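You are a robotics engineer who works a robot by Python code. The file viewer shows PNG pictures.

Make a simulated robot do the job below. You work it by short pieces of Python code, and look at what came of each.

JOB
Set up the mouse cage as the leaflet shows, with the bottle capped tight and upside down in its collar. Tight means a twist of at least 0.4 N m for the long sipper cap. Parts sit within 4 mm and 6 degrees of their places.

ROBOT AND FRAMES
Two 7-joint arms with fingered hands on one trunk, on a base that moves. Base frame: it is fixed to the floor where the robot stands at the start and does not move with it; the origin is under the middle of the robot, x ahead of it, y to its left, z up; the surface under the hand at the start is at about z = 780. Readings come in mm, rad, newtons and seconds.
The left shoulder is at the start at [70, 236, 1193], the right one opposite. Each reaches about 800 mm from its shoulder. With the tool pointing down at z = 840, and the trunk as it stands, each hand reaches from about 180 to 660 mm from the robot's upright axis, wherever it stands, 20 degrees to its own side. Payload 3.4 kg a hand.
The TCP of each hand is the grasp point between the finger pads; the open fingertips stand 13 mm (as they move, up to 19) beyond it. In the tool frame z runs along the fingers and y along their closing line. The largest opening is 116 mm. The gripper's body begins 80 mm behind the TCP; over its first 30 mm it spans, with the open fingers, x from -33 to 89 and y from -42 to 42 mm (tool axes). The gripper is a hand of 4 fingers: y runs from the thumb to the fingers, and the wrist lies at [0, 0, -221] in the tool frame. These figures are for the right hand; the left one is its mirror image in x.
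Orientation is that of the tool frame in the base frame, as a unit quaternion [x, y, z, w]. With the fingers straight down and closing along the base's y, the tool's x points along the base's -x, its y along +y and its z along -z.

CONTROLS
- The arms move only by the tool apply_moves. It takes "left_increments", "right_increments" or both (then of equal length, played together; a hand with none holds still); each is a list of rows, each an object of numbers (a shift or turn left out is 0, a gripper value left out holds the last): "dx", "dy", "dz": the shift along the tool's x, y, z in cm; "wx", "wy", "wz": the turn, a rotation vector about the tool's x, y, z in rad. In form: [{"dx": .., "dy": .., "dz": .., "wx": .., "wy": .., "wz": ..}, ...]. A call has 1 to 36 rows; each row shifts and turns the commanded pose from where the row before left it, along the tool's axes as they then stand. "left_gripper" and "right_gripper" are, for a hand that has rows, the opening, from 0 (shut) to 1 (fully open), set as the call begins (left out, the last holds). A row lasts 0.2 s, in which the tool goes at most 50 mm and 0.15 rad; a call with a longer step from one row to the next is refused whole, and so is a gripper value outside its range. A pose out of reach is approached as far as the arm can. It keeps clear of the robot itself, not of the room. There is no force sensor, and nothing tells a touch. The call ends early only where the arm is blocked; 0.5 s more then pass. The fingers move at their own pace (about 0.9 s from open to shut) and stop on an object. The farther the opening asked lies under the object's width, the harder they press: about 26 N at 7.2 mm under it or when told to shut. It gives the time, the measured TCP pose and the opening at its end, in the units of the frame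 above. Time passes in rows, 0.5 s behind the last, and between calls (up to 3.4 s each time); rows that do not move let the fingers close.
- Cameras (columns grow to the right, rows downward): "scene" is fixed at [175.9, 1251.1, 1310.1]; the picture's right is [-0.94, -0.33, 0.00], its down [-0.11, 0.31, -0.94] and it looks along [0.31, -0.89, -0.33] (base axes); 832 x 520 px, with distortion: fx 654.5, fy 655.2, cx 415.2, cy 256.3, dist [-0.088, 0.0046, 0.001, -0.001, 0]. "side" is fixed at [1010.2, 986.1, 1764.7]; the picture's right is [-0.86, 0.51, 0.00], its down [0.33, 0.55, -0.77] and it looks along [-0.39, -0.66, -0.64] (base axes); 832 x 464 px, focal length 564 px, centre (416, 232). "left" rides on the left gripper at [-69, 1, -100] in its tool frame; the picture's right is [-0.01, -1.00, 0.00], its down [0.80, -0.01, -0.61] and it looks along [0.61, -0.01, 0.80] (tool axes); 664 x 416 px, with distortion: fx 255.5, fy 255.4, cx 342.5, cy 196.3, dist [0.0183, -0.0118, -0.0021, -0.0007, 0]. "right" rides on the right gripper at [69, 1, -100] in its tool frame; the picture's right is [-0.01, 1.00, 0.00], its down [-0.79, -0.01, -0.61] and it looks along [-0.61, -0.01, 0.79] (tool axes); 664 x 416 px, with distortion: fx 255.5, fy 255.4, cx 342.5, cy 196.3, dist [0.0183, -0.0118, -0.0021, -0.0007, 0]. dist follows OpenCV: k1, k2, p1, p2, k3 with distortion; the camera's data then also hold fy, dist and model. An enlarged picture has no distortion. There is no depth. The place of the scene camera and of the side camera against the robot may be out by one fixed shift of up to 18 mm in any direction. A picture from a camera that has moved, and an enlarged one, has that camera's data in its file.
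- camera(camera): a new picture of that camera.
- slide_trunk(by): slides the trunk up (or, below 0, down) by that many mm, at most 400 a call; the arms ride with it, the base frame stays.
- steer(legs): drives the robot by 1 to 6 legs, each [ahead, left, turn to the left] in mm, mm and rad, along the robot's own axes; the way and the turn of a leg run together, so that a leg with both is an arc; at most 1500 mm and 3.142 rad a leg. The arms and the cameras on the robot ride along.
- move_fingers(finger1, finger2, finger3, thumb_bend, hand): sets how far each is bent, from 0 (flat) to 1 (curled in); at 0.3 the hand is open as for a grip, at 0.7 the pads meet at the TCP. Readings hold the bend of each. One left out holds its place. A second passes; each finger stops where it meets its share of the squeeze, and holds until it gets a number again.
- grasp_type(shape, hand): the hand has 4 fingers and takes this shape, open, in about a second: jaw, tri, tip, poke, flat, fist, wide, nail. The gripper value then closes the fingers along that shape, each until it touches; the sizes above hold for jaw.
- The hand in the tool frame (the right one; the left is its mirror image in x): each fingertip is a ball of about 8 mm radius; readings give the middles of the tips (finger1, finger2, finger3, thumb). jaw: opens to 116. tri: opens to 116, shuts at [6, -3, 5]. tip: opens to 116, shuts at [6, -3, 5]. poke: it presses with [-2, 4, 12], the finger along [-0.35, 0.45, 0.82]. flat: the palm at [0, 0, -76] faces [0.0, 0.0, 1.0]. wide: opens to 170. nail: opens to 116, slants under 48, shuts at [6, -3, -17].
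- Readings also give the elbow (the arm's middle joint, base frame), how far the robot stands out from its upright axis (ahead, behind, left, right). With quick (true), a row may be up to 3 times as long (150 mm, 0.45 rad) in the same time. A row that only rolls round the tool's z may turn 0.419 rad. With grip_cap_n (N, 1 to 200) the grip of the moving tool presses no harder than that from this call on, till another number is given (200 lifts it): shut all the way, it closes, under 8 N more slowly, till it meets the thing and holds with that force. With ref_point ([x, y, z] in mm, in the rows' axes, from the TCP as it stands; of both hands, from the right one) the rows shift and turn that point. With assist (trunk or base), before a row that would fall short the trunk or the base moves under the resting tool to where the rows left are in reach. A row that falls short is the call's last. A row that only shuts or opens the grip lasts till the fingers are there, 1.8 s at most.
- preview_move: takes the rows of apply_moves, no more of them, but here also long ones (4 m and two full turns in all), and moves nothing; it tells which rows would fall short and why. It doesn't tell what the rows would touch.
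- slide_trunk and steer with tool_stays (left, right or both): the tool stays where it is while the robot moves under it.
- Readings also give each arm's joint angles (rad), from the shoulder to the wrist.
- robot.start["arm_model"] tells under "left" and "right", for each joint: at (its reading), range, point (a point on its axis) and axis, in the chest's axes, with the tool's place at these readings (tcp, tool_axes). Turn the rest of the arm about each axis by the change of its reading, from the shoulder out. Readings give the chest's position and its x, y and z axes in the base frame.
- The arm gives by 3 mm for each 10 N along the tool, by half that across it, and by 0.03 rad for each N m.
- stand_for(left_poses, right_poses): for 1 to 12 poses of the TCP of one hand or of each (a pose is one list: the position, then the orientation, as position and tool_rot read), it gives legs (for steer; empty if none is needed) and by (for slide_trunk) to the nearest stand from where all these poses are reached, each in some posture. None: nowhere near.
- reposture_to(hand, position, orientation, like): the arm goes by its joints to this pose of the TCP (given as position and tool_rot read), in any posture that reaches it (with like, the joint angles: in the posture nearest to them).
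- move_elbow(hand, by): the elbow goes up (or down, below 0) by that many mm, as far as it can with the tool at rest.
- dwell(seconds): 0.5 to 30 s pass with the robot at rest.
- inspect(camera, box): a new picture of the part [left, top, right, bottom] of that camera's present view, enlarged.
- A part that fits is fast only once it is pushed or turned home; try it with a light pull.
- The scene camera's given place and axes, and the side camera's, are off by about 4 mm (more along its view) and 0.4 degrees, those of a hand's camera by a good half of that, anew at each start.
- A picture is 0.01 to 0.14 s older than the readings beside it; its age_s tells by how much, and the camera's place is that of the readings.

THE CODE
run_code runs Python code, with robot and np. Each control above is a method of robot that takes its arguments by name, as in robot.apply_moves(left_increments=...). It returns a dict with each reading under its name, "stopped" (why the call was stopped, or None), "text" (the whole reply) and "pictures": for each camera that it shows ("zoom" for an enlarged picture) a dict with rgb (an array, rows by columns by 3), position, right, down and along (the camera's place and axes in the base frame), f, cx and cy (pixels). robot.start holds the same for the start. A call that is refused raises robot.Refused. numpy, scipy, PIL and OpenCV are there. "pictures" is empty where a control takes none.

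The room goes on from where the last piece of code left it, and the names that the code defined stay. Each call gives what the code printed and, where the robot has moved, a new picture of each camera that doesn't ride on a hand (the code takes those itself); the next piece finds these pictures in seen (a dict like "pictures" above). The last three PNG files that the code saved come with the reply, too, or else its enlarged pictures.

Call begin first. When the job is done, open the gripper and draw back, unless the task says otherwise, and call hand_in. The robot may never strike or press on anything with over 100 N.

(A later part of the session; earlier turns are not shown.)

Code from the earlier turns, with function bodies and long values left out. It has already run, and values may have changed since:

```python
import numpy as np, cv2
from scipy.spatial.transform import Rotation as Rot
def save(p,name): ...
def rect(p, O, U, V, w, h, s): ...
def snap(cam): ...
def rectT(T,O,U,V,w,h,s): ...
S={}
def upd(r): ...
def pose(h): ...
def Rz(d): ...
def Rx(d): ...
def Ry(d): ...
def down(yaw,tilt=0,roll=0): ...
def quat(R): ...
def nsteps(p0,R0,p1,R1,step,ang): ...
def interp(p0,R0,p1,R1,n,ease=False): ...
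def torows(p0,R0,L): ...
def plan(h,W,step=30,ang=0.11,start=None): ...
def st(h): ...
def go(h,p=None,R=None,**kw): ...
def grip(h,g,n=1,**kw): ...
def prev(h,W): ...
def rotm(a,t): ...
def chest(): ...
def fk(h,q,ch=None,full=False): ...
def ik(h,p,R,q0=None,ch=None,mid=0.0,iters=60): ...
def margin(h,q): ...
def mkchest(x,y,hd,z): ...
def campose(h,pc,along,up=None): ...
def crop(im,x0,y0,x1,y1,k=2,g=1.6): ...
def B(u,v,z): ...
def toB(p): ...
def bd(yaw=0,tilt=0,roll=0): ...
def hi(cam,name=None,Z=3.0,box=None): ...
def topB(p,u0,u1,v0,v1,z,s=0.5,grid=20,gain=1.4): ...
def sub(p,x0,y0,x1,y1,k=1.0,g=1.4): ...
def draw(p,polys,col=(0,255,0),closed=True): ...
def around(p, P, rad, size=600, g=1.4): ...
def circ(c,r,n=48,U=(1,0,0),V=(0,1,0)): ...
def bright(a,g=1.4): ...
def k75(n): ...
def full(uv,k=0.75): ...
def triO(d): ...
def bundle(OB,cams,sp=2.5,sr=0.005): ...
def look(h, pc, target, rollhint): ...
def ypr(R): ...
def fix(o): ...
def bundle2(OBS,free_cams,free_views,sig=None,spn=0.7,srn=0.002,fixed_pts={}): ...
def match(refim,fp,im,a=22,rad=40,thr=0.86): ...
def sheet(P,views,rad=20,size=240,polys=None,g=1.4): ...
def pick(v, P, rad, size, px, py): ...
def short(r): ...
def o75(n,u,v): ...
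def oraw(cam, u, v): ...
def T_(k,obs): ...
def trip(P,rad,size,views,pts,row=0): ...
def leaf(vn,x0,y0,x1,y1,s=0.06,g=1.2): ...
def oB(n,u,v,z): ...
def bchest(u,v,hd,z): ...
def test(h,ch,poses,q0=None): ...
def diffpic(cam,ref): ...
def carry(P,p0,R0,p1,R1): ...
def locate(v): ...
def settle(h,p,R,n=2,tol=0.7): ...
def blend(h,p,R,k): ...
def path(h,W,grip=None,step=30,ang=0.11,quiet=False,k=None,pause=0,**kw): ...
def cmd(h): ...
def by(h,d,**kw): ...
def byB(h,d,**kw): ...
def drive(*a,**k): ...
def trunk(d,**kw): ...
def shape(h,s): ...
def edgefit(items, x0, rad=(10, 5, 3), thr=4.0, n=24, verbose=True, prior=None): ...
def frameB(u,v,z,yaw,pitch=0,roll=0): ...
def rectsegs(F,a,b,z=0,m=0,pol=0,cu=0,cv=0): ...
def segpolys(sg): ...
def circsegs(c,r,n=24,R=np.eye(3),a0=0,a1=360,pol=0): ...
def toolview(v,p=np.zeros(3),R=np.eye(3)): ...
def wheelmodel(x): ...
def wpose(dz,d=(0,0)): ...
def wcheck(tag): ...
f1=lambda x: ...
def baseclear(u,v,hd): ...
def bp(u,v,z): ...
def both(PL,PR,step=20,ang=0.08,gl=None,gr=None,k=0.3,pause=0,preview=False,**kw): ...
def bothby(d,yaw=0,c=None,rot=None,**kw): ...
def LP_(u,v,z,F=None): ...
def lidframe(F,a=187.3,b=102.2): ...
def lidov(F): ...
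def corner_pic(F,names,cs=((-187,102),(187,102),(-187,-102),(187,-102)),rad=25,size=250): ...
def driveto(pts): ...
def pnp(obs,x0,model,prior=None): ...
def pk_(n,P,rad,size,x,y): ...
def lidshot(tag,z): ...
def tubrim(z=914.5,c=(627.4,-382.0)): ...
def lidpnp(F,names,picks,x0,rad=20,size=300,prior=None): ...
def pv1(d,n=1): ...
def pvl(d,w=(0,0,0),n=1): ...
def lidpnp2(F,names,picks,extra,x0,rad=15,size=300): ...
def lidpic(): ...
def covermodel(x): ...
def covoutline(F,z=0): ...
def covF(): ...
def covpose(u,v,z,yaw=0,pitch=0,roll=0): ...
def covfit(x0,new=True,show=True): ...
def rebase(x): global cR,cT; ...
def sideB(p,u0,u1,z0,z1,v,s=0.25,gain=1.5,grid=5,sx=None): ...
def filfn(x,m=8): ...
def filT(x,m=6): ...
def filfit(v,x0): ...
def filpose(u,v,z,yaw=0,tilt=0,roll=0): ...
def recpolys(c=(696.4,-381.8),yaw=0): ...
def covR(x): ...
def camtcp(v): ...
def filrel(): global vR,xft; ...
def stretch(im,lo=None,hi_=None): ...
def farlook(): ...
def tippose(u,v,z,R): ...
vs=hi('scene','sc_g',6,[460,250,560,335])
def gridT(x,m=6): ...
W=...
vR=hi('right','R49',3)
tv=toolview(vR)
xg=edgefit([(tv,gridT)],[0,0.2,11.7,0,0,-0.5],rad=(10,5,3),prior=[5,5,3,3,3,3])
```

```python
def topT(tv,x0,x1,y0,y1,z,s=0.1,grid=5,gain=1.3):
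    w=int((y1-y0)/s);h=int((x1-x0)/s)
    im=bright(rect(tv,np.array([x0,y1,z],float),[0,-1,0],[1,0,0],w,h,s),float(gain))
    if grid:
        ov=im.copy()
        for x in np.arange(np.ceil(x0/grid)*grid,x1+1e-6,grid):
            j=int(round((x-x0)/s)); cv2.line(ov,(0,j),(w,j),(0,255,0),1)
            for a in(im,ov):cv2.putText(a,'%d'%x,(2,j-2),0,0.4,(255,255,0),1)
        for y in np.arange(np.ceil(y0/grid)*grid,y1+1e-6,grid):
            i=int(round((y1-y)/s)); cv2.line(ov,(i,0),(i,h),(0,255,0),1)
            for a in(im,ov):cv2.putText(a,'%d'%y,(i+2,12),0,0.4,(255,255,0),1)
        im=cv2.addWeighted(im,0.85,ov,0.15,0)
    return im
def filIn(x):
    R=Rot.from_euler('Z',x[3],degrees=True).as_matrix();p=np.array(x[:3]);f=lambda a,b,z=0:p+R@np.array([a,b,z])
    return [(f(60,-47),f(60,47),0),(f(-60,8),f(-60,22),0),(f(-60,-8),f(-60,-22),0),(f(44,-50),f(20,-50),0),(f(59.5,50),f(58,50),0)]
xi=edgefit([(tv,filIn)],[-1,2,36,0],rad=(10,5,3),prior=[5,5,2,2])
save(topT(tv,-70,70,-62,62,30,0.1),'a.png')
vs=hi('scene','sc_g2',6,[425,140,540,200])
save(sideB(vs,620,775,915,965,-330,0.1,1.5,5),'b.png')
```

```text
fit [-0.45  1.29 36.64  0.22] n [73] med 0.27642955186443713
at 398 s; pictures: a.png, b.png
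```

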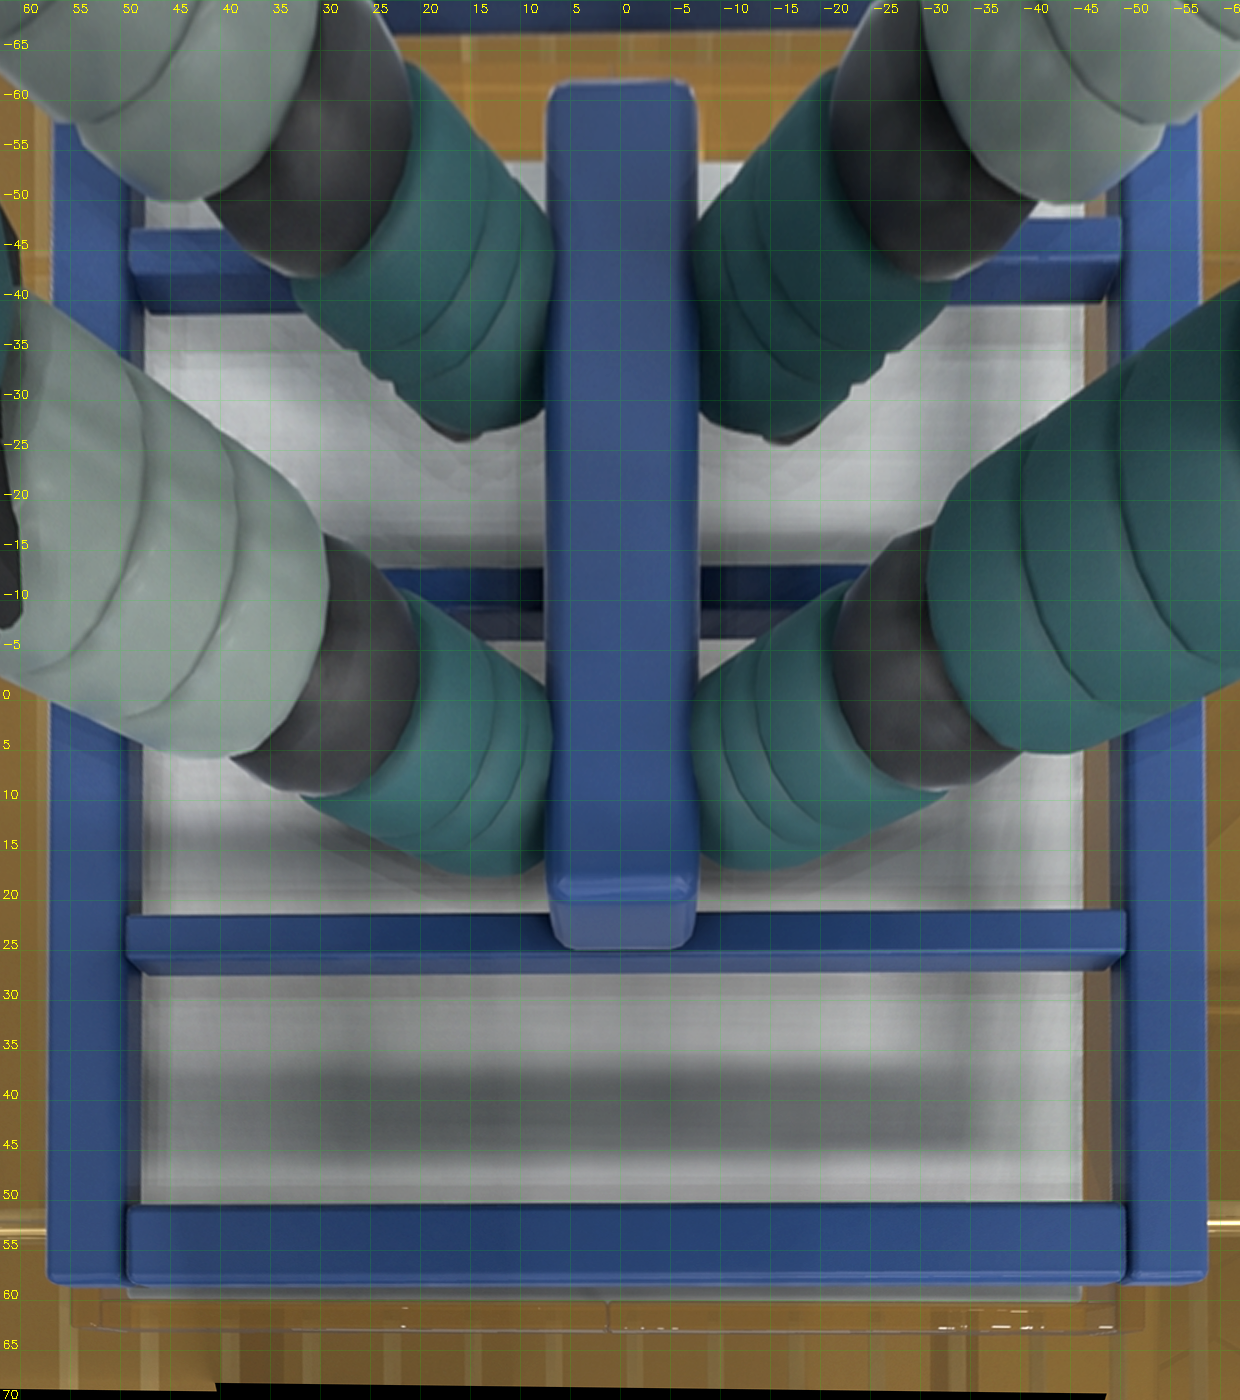

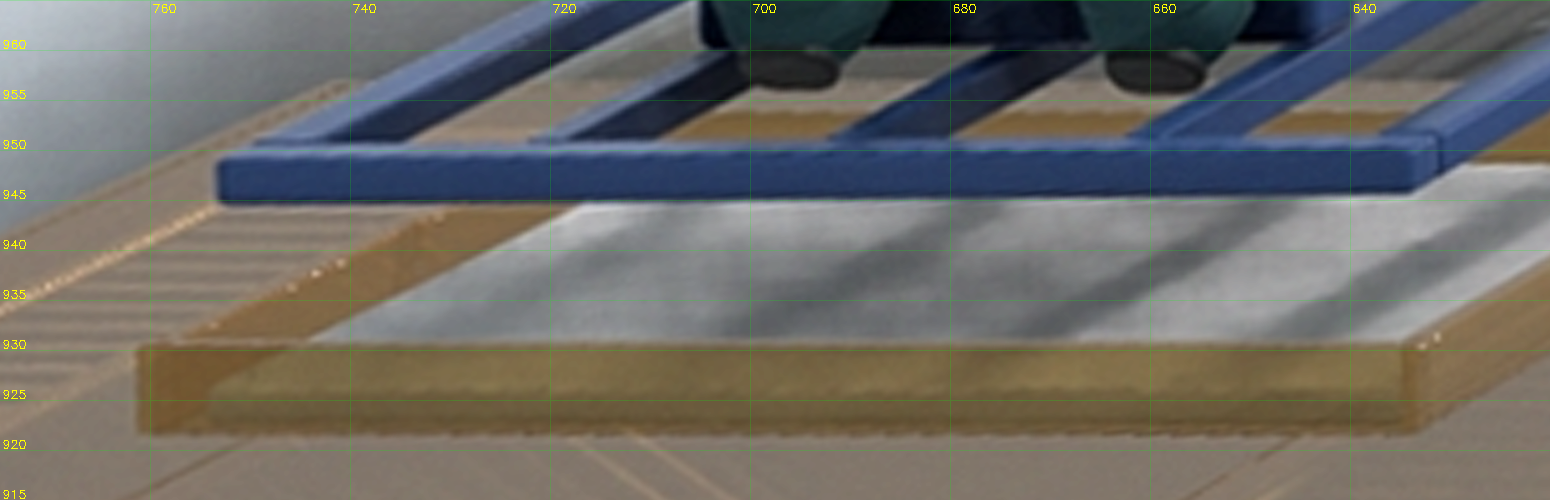

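```python
def relmove(h,pg,Rg,pt,Rt,**kw):
    # move the tool so that frame (pg,Rg) (tool coords) lands on (pt,Rt) (present tool coords)
    p,R=cmd(h);Rd=Rt@Rg.T;pd=np.array(pt,float)-Rd@np.array(pg,float)
    return go(h,p+R@pd,R@Rd,k=0,**kw)
E=lambda y,p=0,r=0:Rot.from_euler('ZYX',[y,p,r],degrees=True).as_matrix()
relmove('right',xg[:3],E(xg[3],0.65,0.7),[-1.0,1.33,23.5],E(0.23),step=4,pause=1)
vR=hi('right','R50',3);tv=toolview(vR)
xg=edgefit([(tv,gridT)],xg,rad=(6,3),prior=[5,5,3,3,3,3])
def filIn(x):
    R=Rot.from_euler('ZYX',x[3:6],degrees=True).as_matrix();p=np.array(x[:3]);f=lambda a,b,z=0:p+R@np.array([a,b,z])
    return [(f(64,-50,-6),f(64,50,-6),0)]
save(topT(tv,-70,70,-62,62,19,0.1),'a.png')
vs=hi('scene','sc_g2',6,[425,140,540,200])
save(sideB(vs,620,775,915,965,-330,0.1,1.5,5),'b.png')
```

```text
right B [ 697.67 -382.01  950.8 ] errB [1.15 0.08 0.4 ] rot [ 0.04  0.02 -0.04] gap 10.0 q [ 0.97  0.98 -1.11  1.39 -1.87  1.45  1.94] cz 1300.8
fit [ 0.13 -0.28 12.28 -0.01  0.71  0.91] n [144] med 0.18935634716780797
at 399 s; pictures: scene, side, a.png, b.png
```

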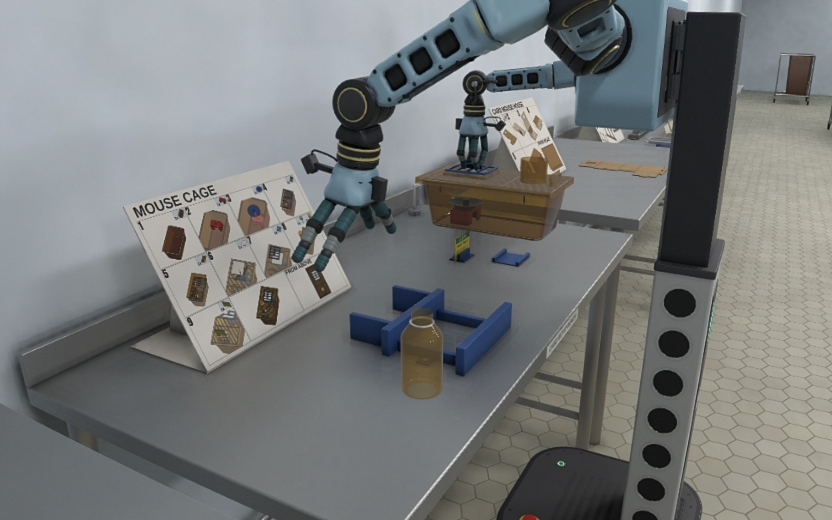

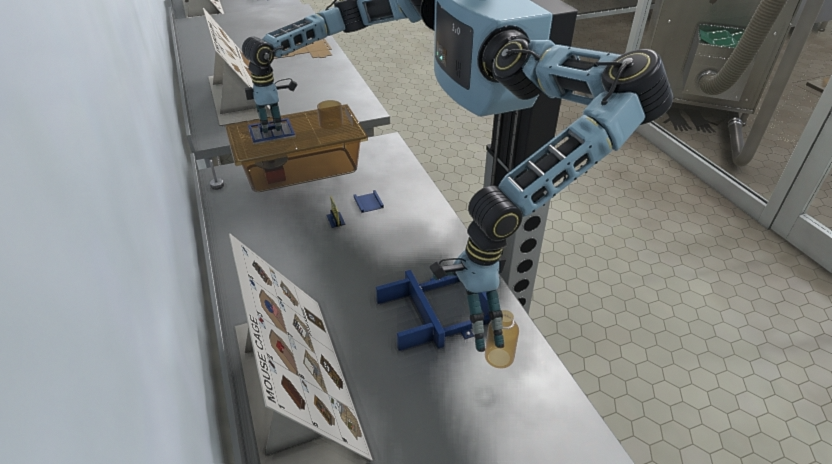

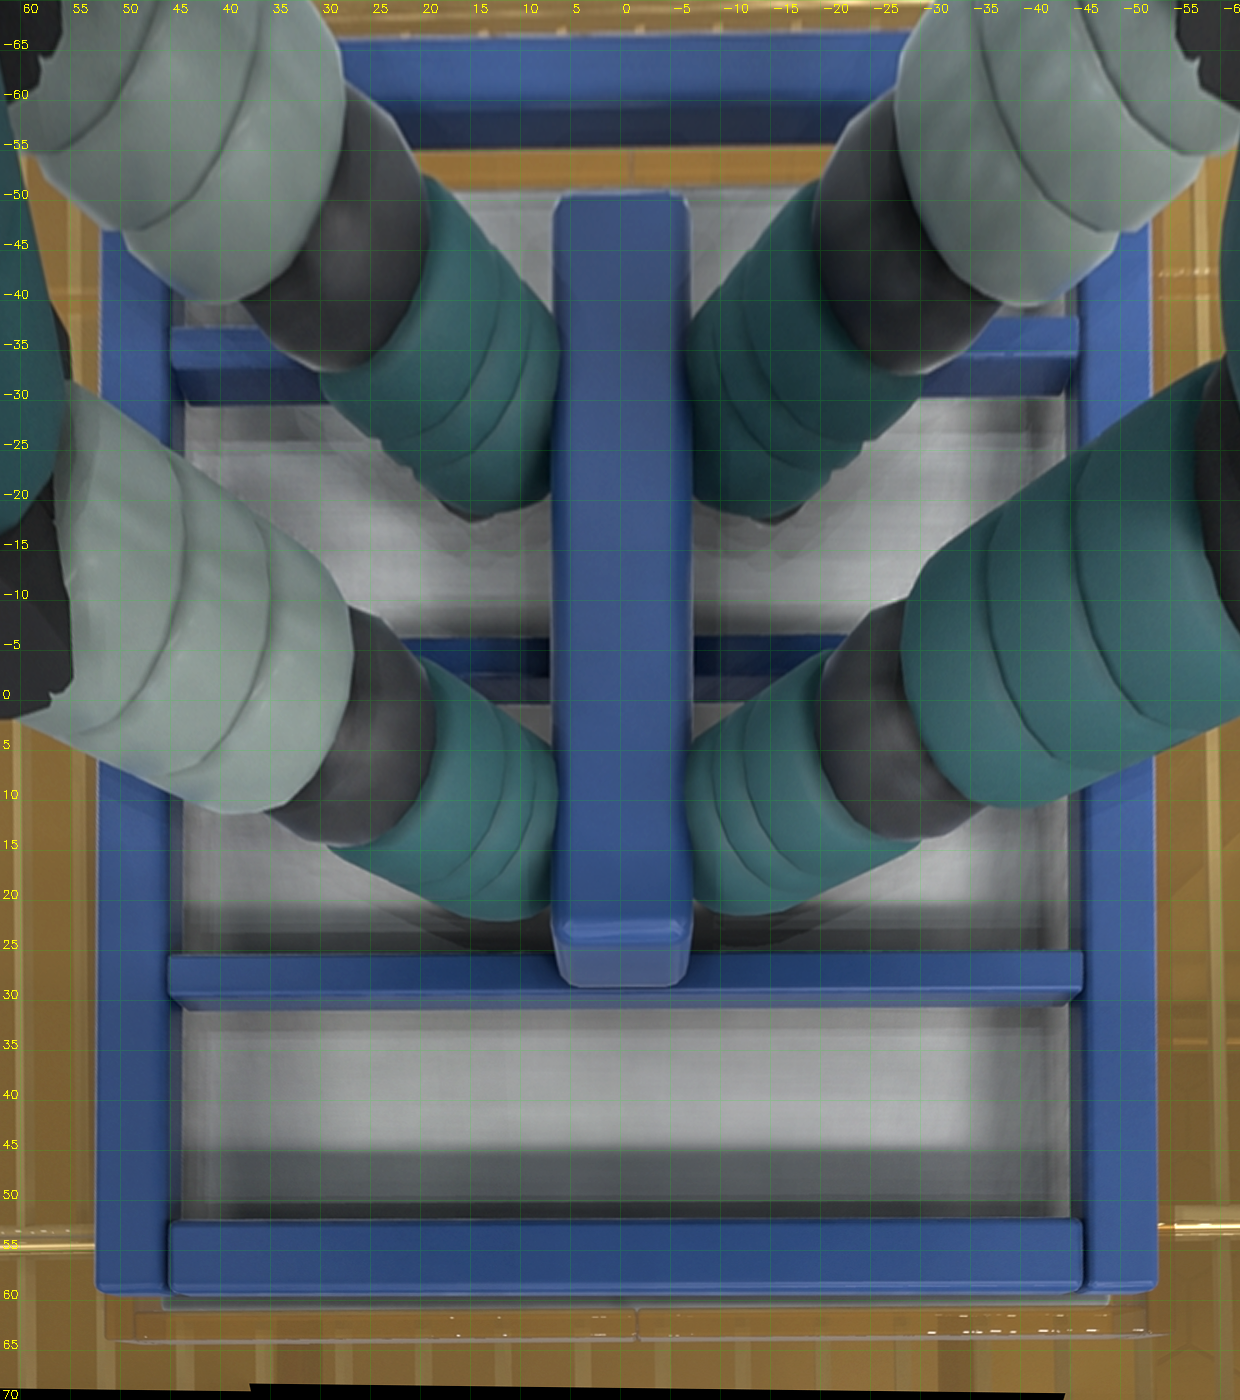

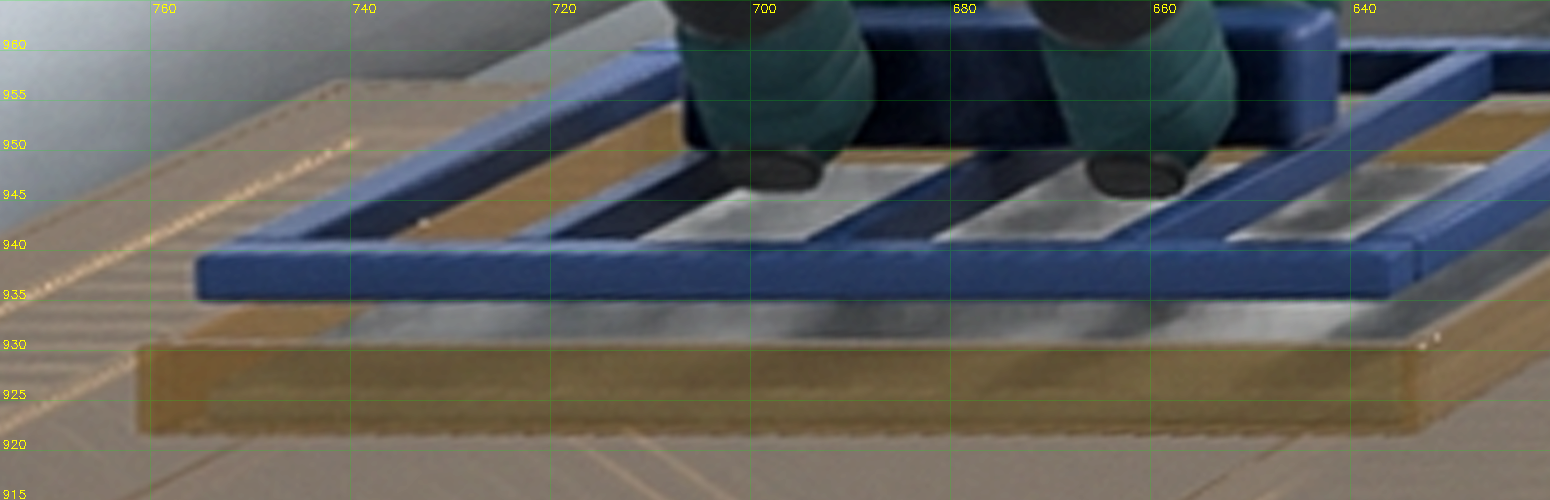

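```python
relmove('right',[0,0,12],E(0),[-0.2,-1.0,13.8],E(-0.22),step=2,pause=1)
def gridlook(z):
    global vR,tv,xg
    vR=hi('right','R50',3);tv=toolview(vR)
    xg=edgefit([(tv,gridT)],xg,rad=(6,3),prior=[5,5,3,3,3,3])
    a=topT(tv,-68,-45,-62,62,z,0.08);b=topT(tv,45,70,-62,62,z,0.08)
    save(np.vstack([a,b]),'a.png')
    vs=hi('scene','sc_g2',6,[425,140,540,200])
    save(sideB(vs,620,775,915,955,-330,0.1,1.5,5),'b.png')
gridlook(17.5)
```

```text
right B [ 697.35 -383.79  948.6 ] errB [ 0.6  -0.71  0.01] rot [ 0.04  0.02 -0.26] gap 10.0 q [ 0.97  0.97 -1.11  1.39 -1.87  1.44  1.93] cz 1300.8
fit [ 0.14 -0.31 12.29 -0.02  0.67  0.83] n [144] med 0.21974677840026452
at 400 s; pictures: scene, side, a.png, b.png
```

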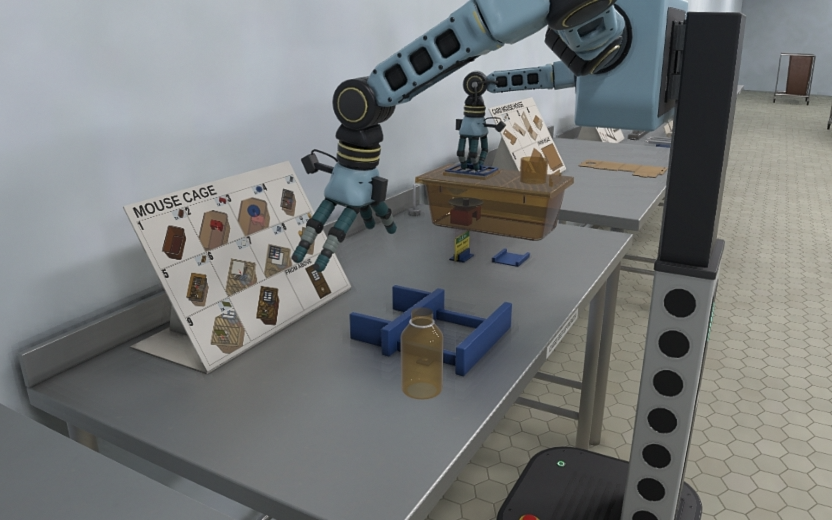

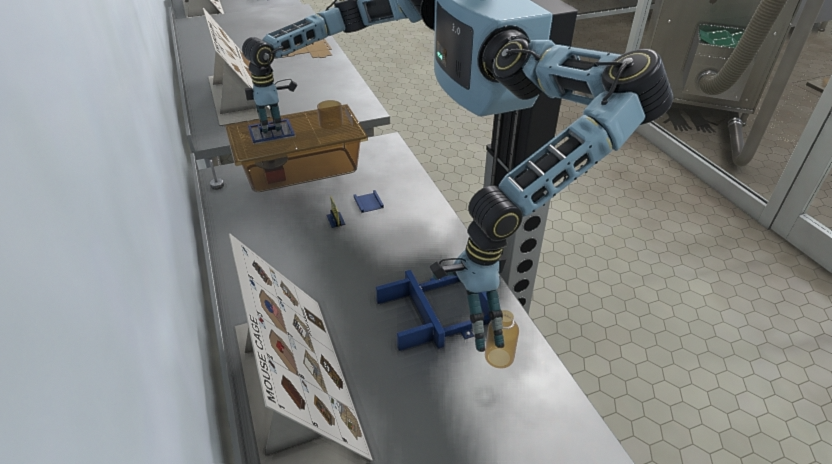

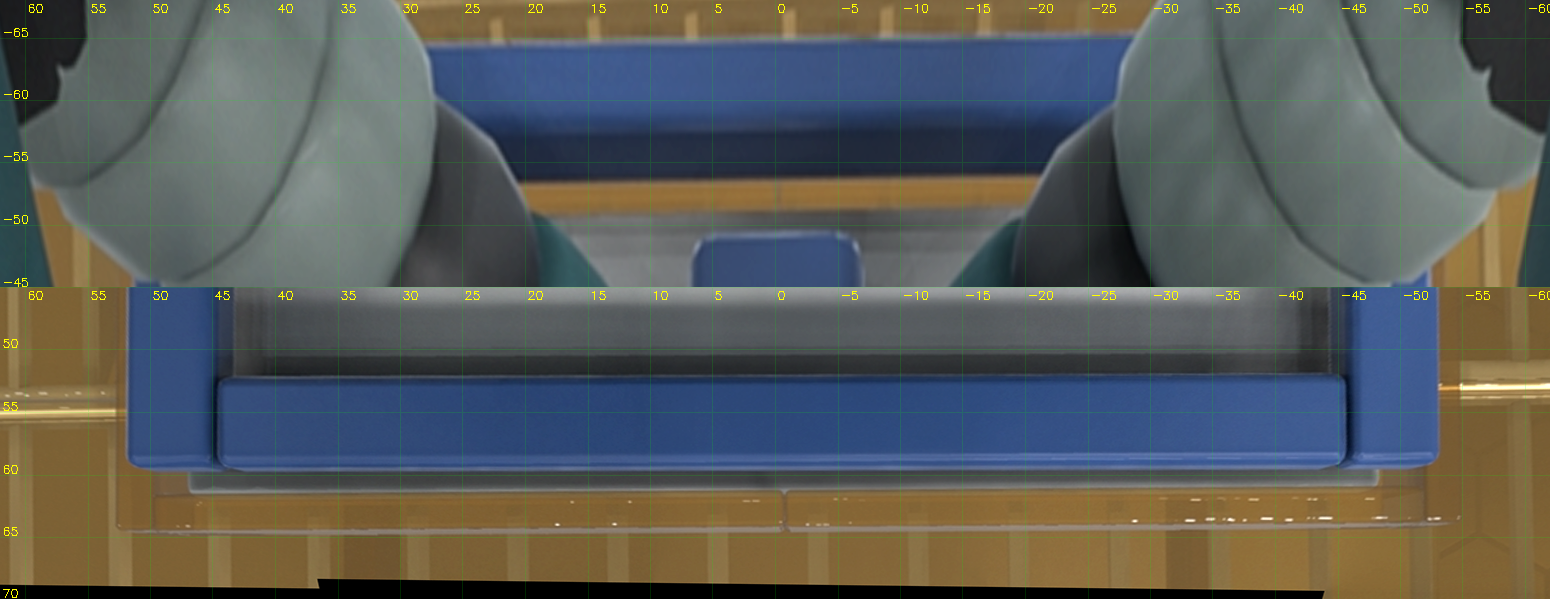

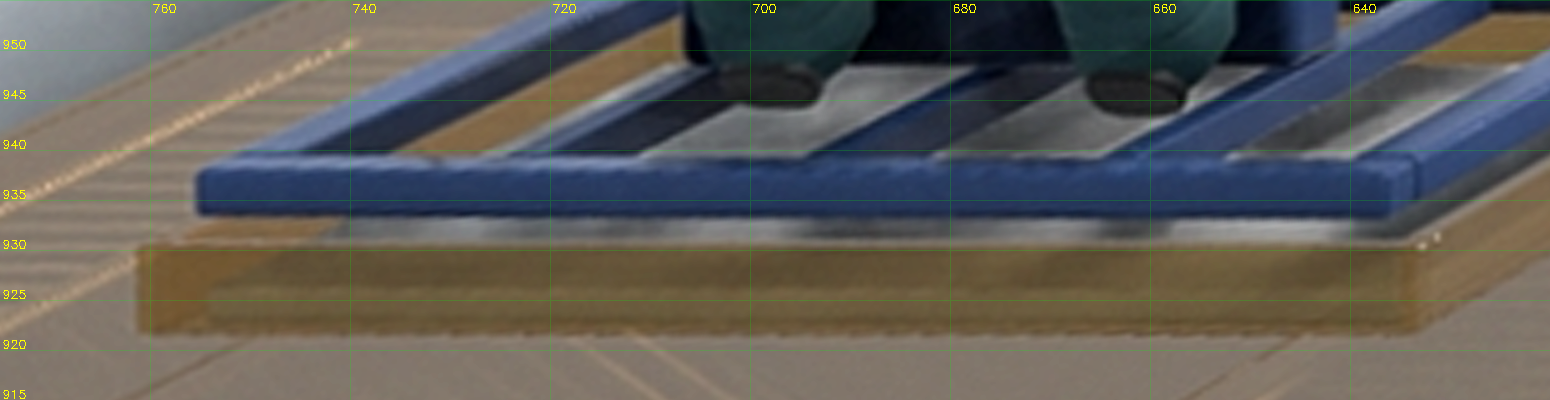

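```python
relmove('right',[0,0,12],E(0),[0.1,-0.1,16.5],E(-0.15),step=1.2,pause=1)
gridlook(13)
```

```text
right B [ 696.92 -382.34  943.8 ] errB [ 0.21  0.78 -0.29] rot [ 0.05 -0.09 -0.07] gap 10.0 q [ 0.97  0.96 -1.11  1.37 -1.87  1.43  1.92] cz 1300.8
fit [ 0.14 -0.32 12.24 -0.01  0.71  0.84] n [144] med 0.22679465318353953
at 401 s; pictures: scene, side, a.png, b.png
```

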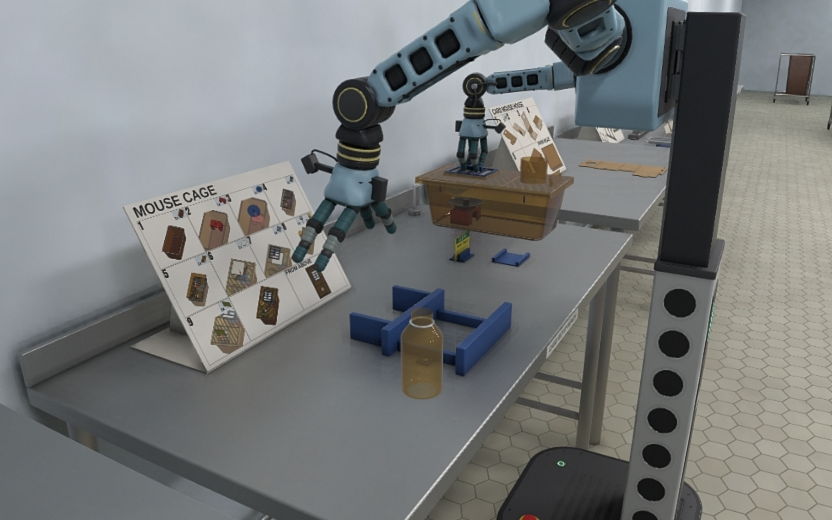

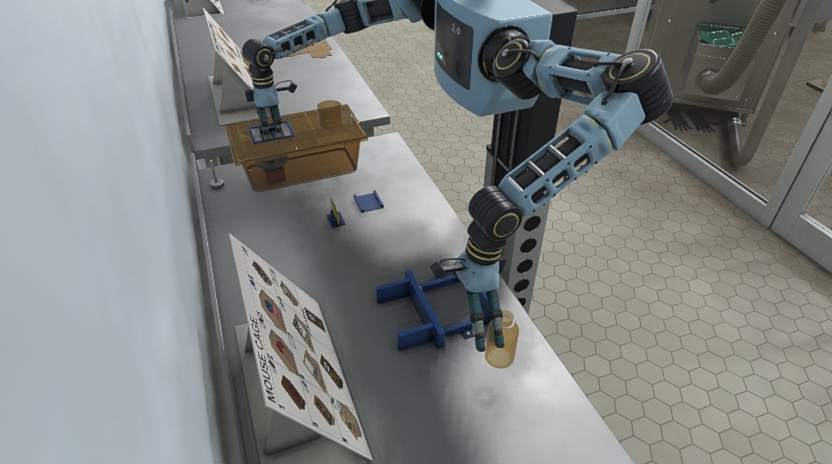

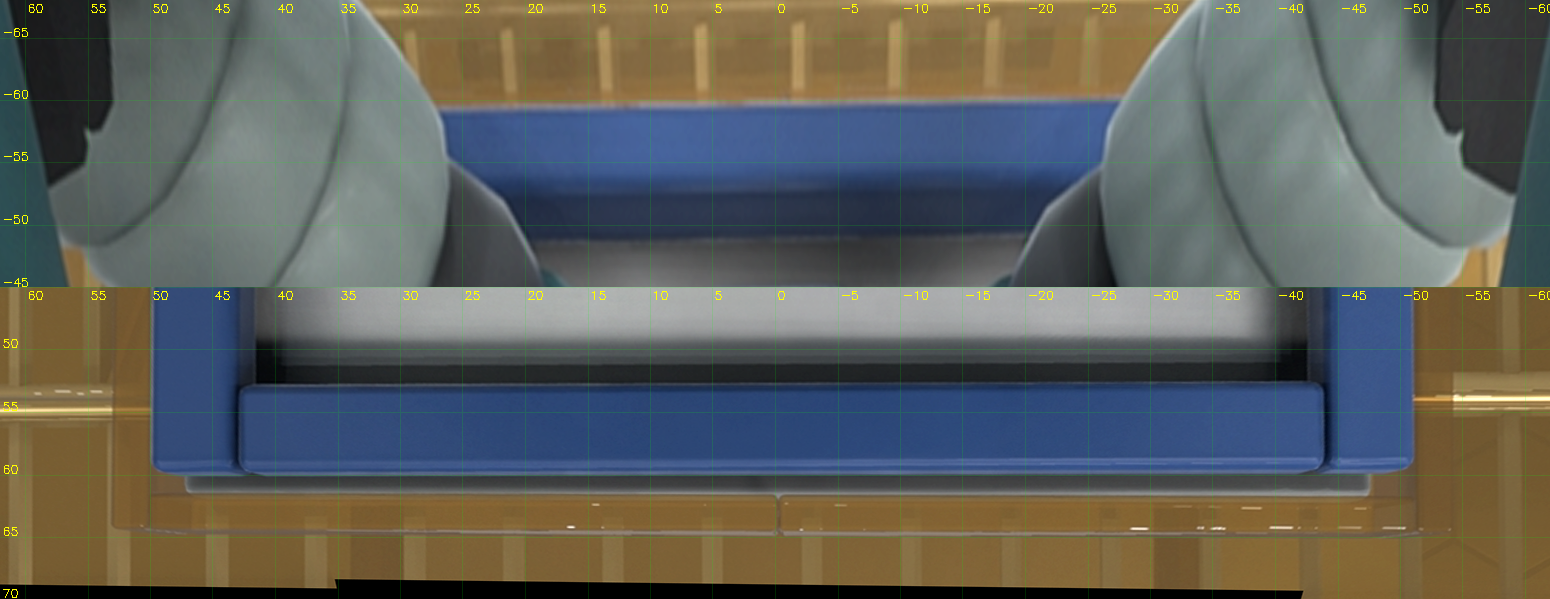

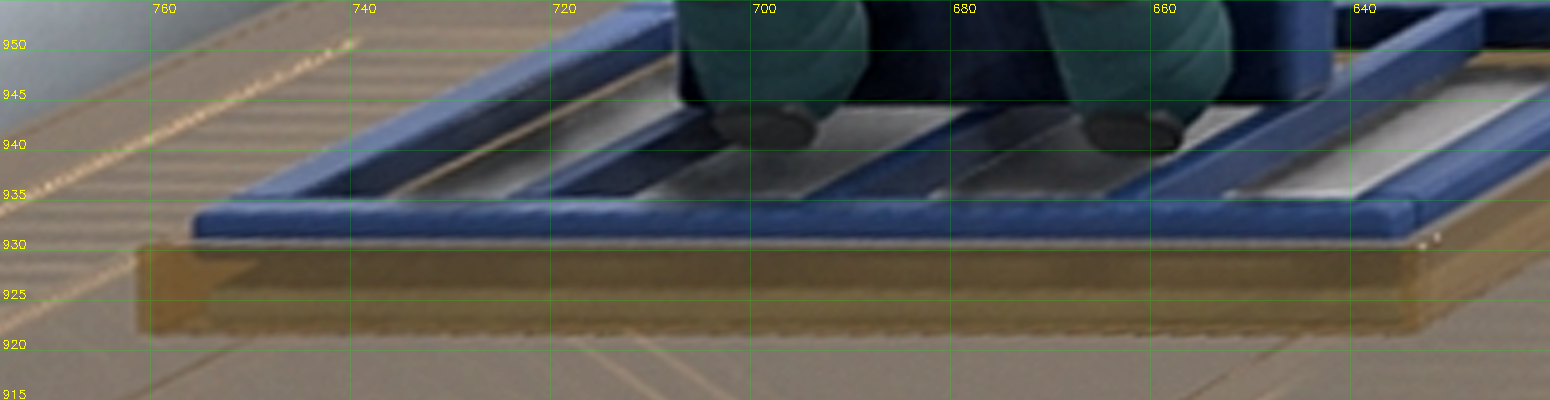

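```python
byB('right',(0,0,-4.8),step=1.2,k=0,pause=1)
gridlook(10)
```

```text
right B [ 695.63 -384.47  941.8 ] errB [-1.07 -1.35  2.51] rot [ 0.05 -0.09 -0.07] gap 10.1 q [ 0.96  0.96 -1.12  1.37 -1.88  1.43  1.92] cz 1299.8
fit [ 0.06 -0.52 11.9  -0.07  0.77  0.72] n [143] med 0.20731684685988017
at 402 s; pictures: scene, side, a.png, b.png
```

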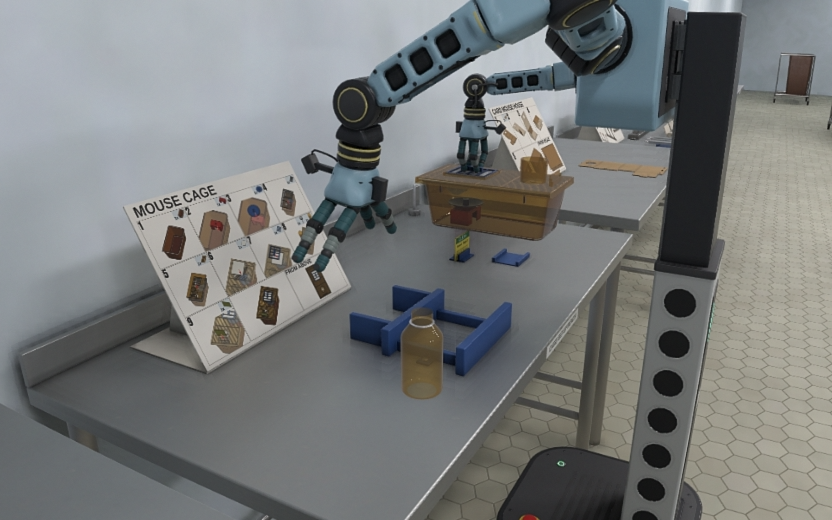

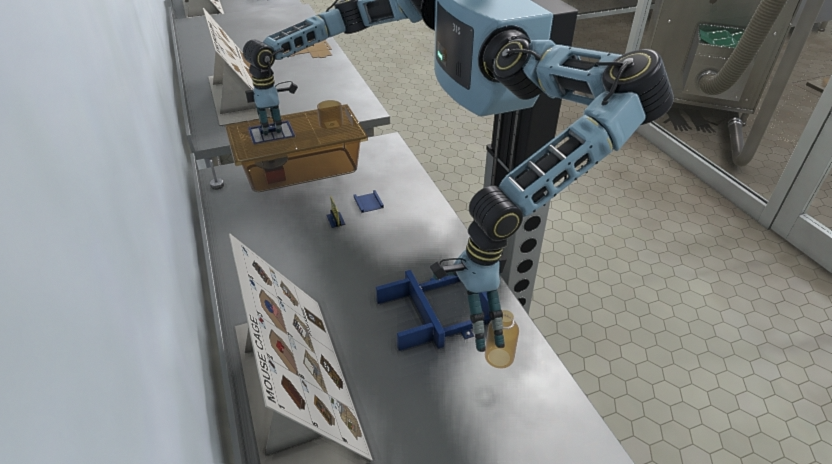

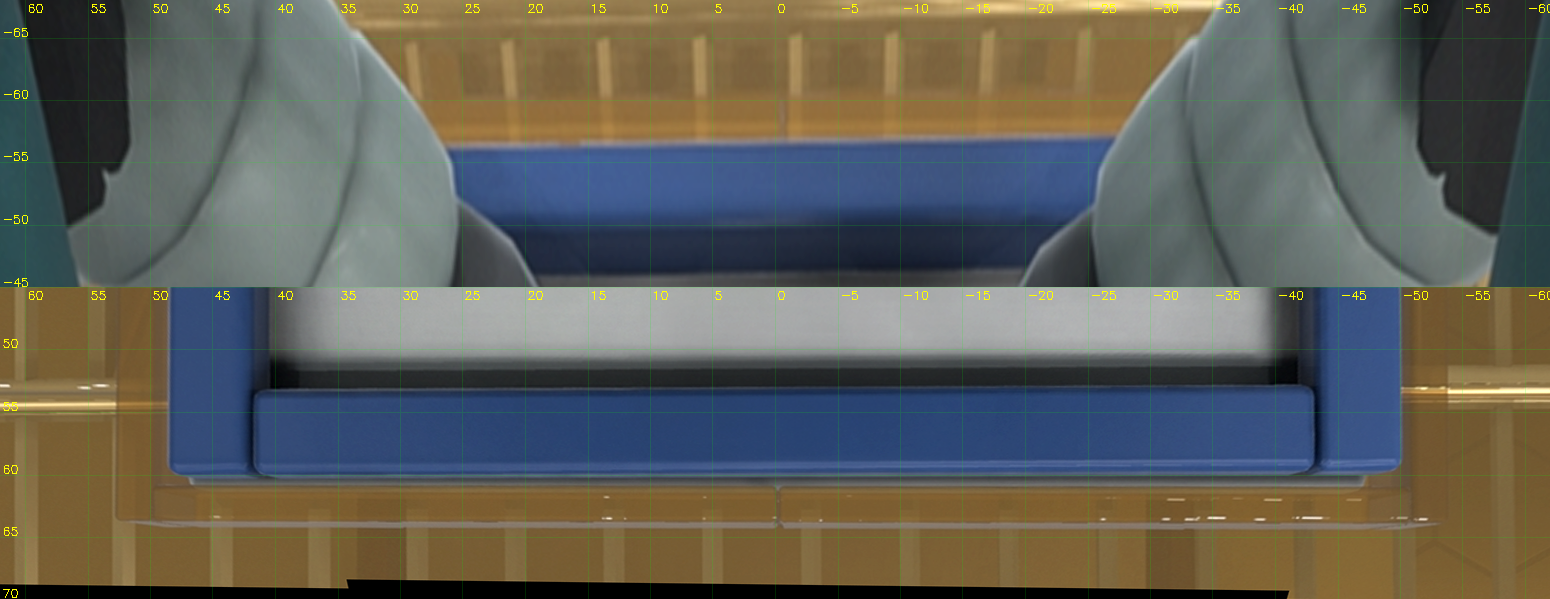

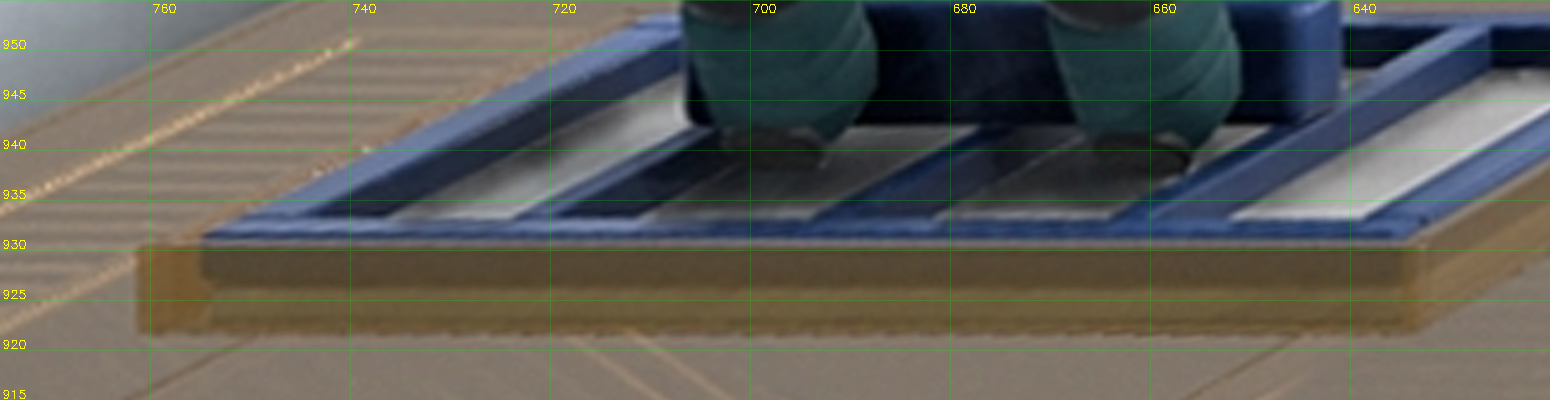

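```python
def gridside(name='b.png',save_=True):
    vs=hi('scene','sc_g2',6,[425,140,540,200])
    im=np.hstack([sideB(vs,735,770,918,940,-330,0.05,1.7,2),sideB(vs,625,660,918,940,-330,0.05,1.7,2)])
    if save_: save(im,name)
    return im
i0=gridside(save_=False)
byB('right',(0,0,-4),step=1,k=0,pause=2)
i1=gridside(save_=False)
vR=hi('right','R50',3);tv=toolview(vR)
xg=edgefit([(tv,gridT)],xg,rad=(8,3),prior=[5,5,3,3,3,3])
save(np.vstack([i0,i1]),'b.png')
```

```text
right B [ 695.72 -384.35  941.3 ] errB [-0.99 -1.23  6.01] rot [ 0.06 -0.21 -0.07] gap 10.9 q [ 0.96  0.96 -1.12  1.36 -1.88  1.42  1.92] cz 1300.9
fit [ 0.13 -0.63 11.35 -0.1   0.87  0.64] n [143] med 0.1971491915475386
at 403 s; pictures: scene, side, b.png
```

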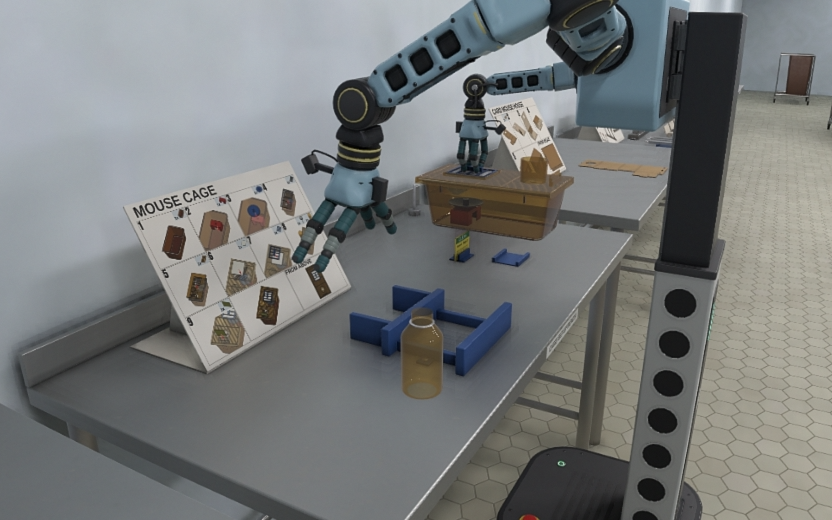

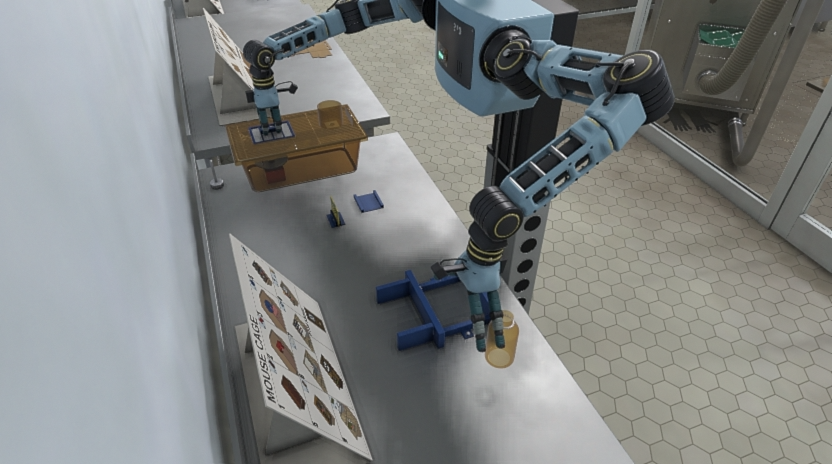

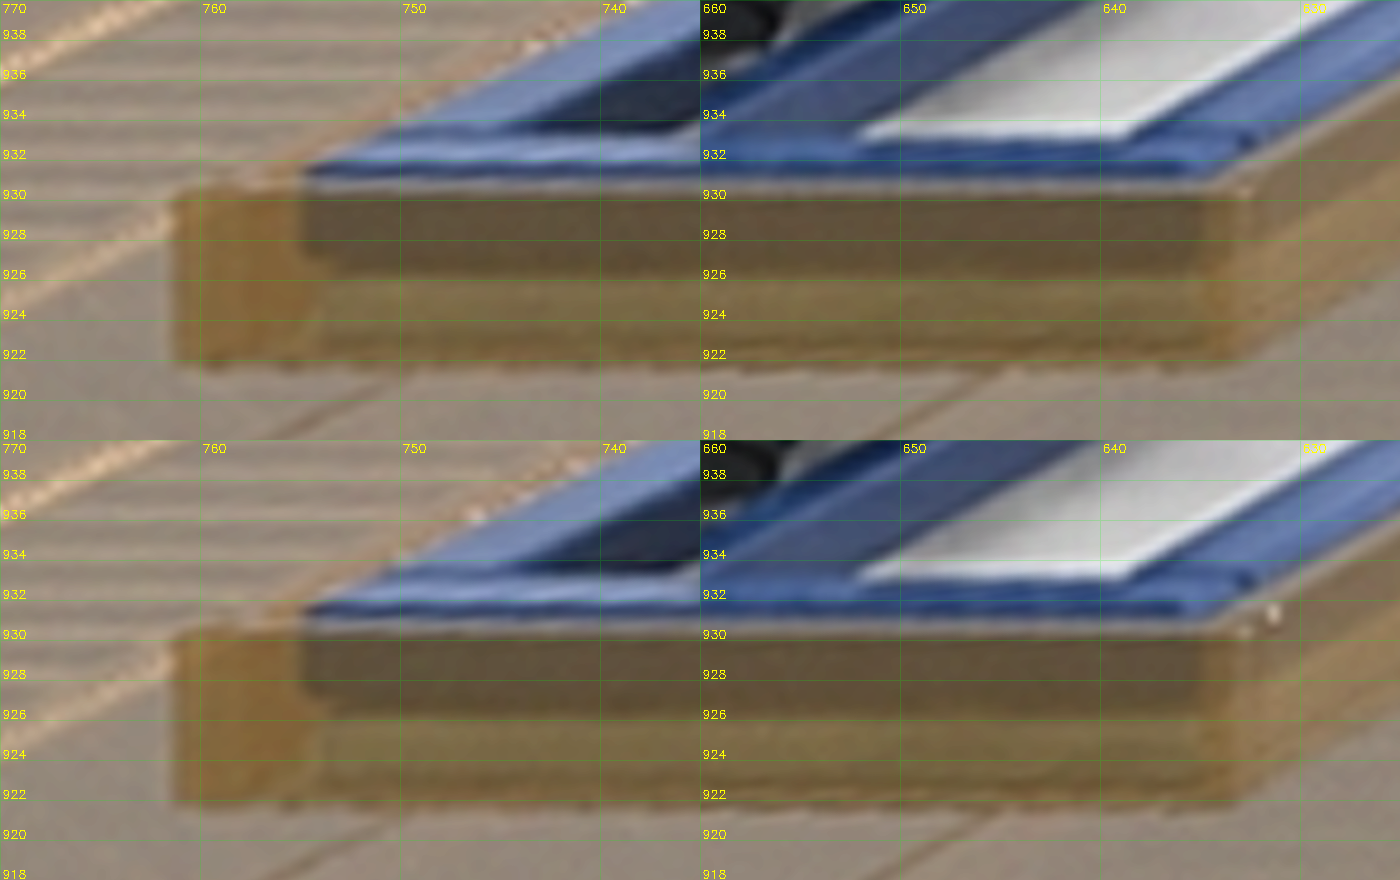

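```python
byB('right',(0,0,6.5),step=1.5,k=0,pause=1)
i0=gridside(save_=False)
byB('right',(0,0,1.8),step=0.6,k=0,pause=2)
i1=gridside(save_=False)
vR=hi('right','R50',3);tv=toolview(vR)
xg=edgefit([(tv,gridT)],xg,rad=(8,3),prior=[5,5,3,3,3,3])
save(np.vstack([i0,i1]),'b.png')
```

```text
right B [ 695.73 -384.45  942.  ] errB [-0.97 -1.33  0.21] rot [ 0.17 -0.08 -0.06] gap 10.4 q [ 0.96  0.96 -1.11  1.37 -1.88  1.43  1.92] cz 1300.6
right B [ 696.95 -384.46  943.  ] errB [ 0.24 -1.34 -0.59] rot [ 0.17 -0.08 -0.06] gap 10.4 q [ 0.96  0.97 -1.11  1.38 -1.88  1.43  1.92] cz 1301.2
fit [ 0.13 -0.44 12.31 -0.1   0.68  0.8 ] n [143] med 0.19265928170295968
at 406 s; pictures: scene, side, b.png
```

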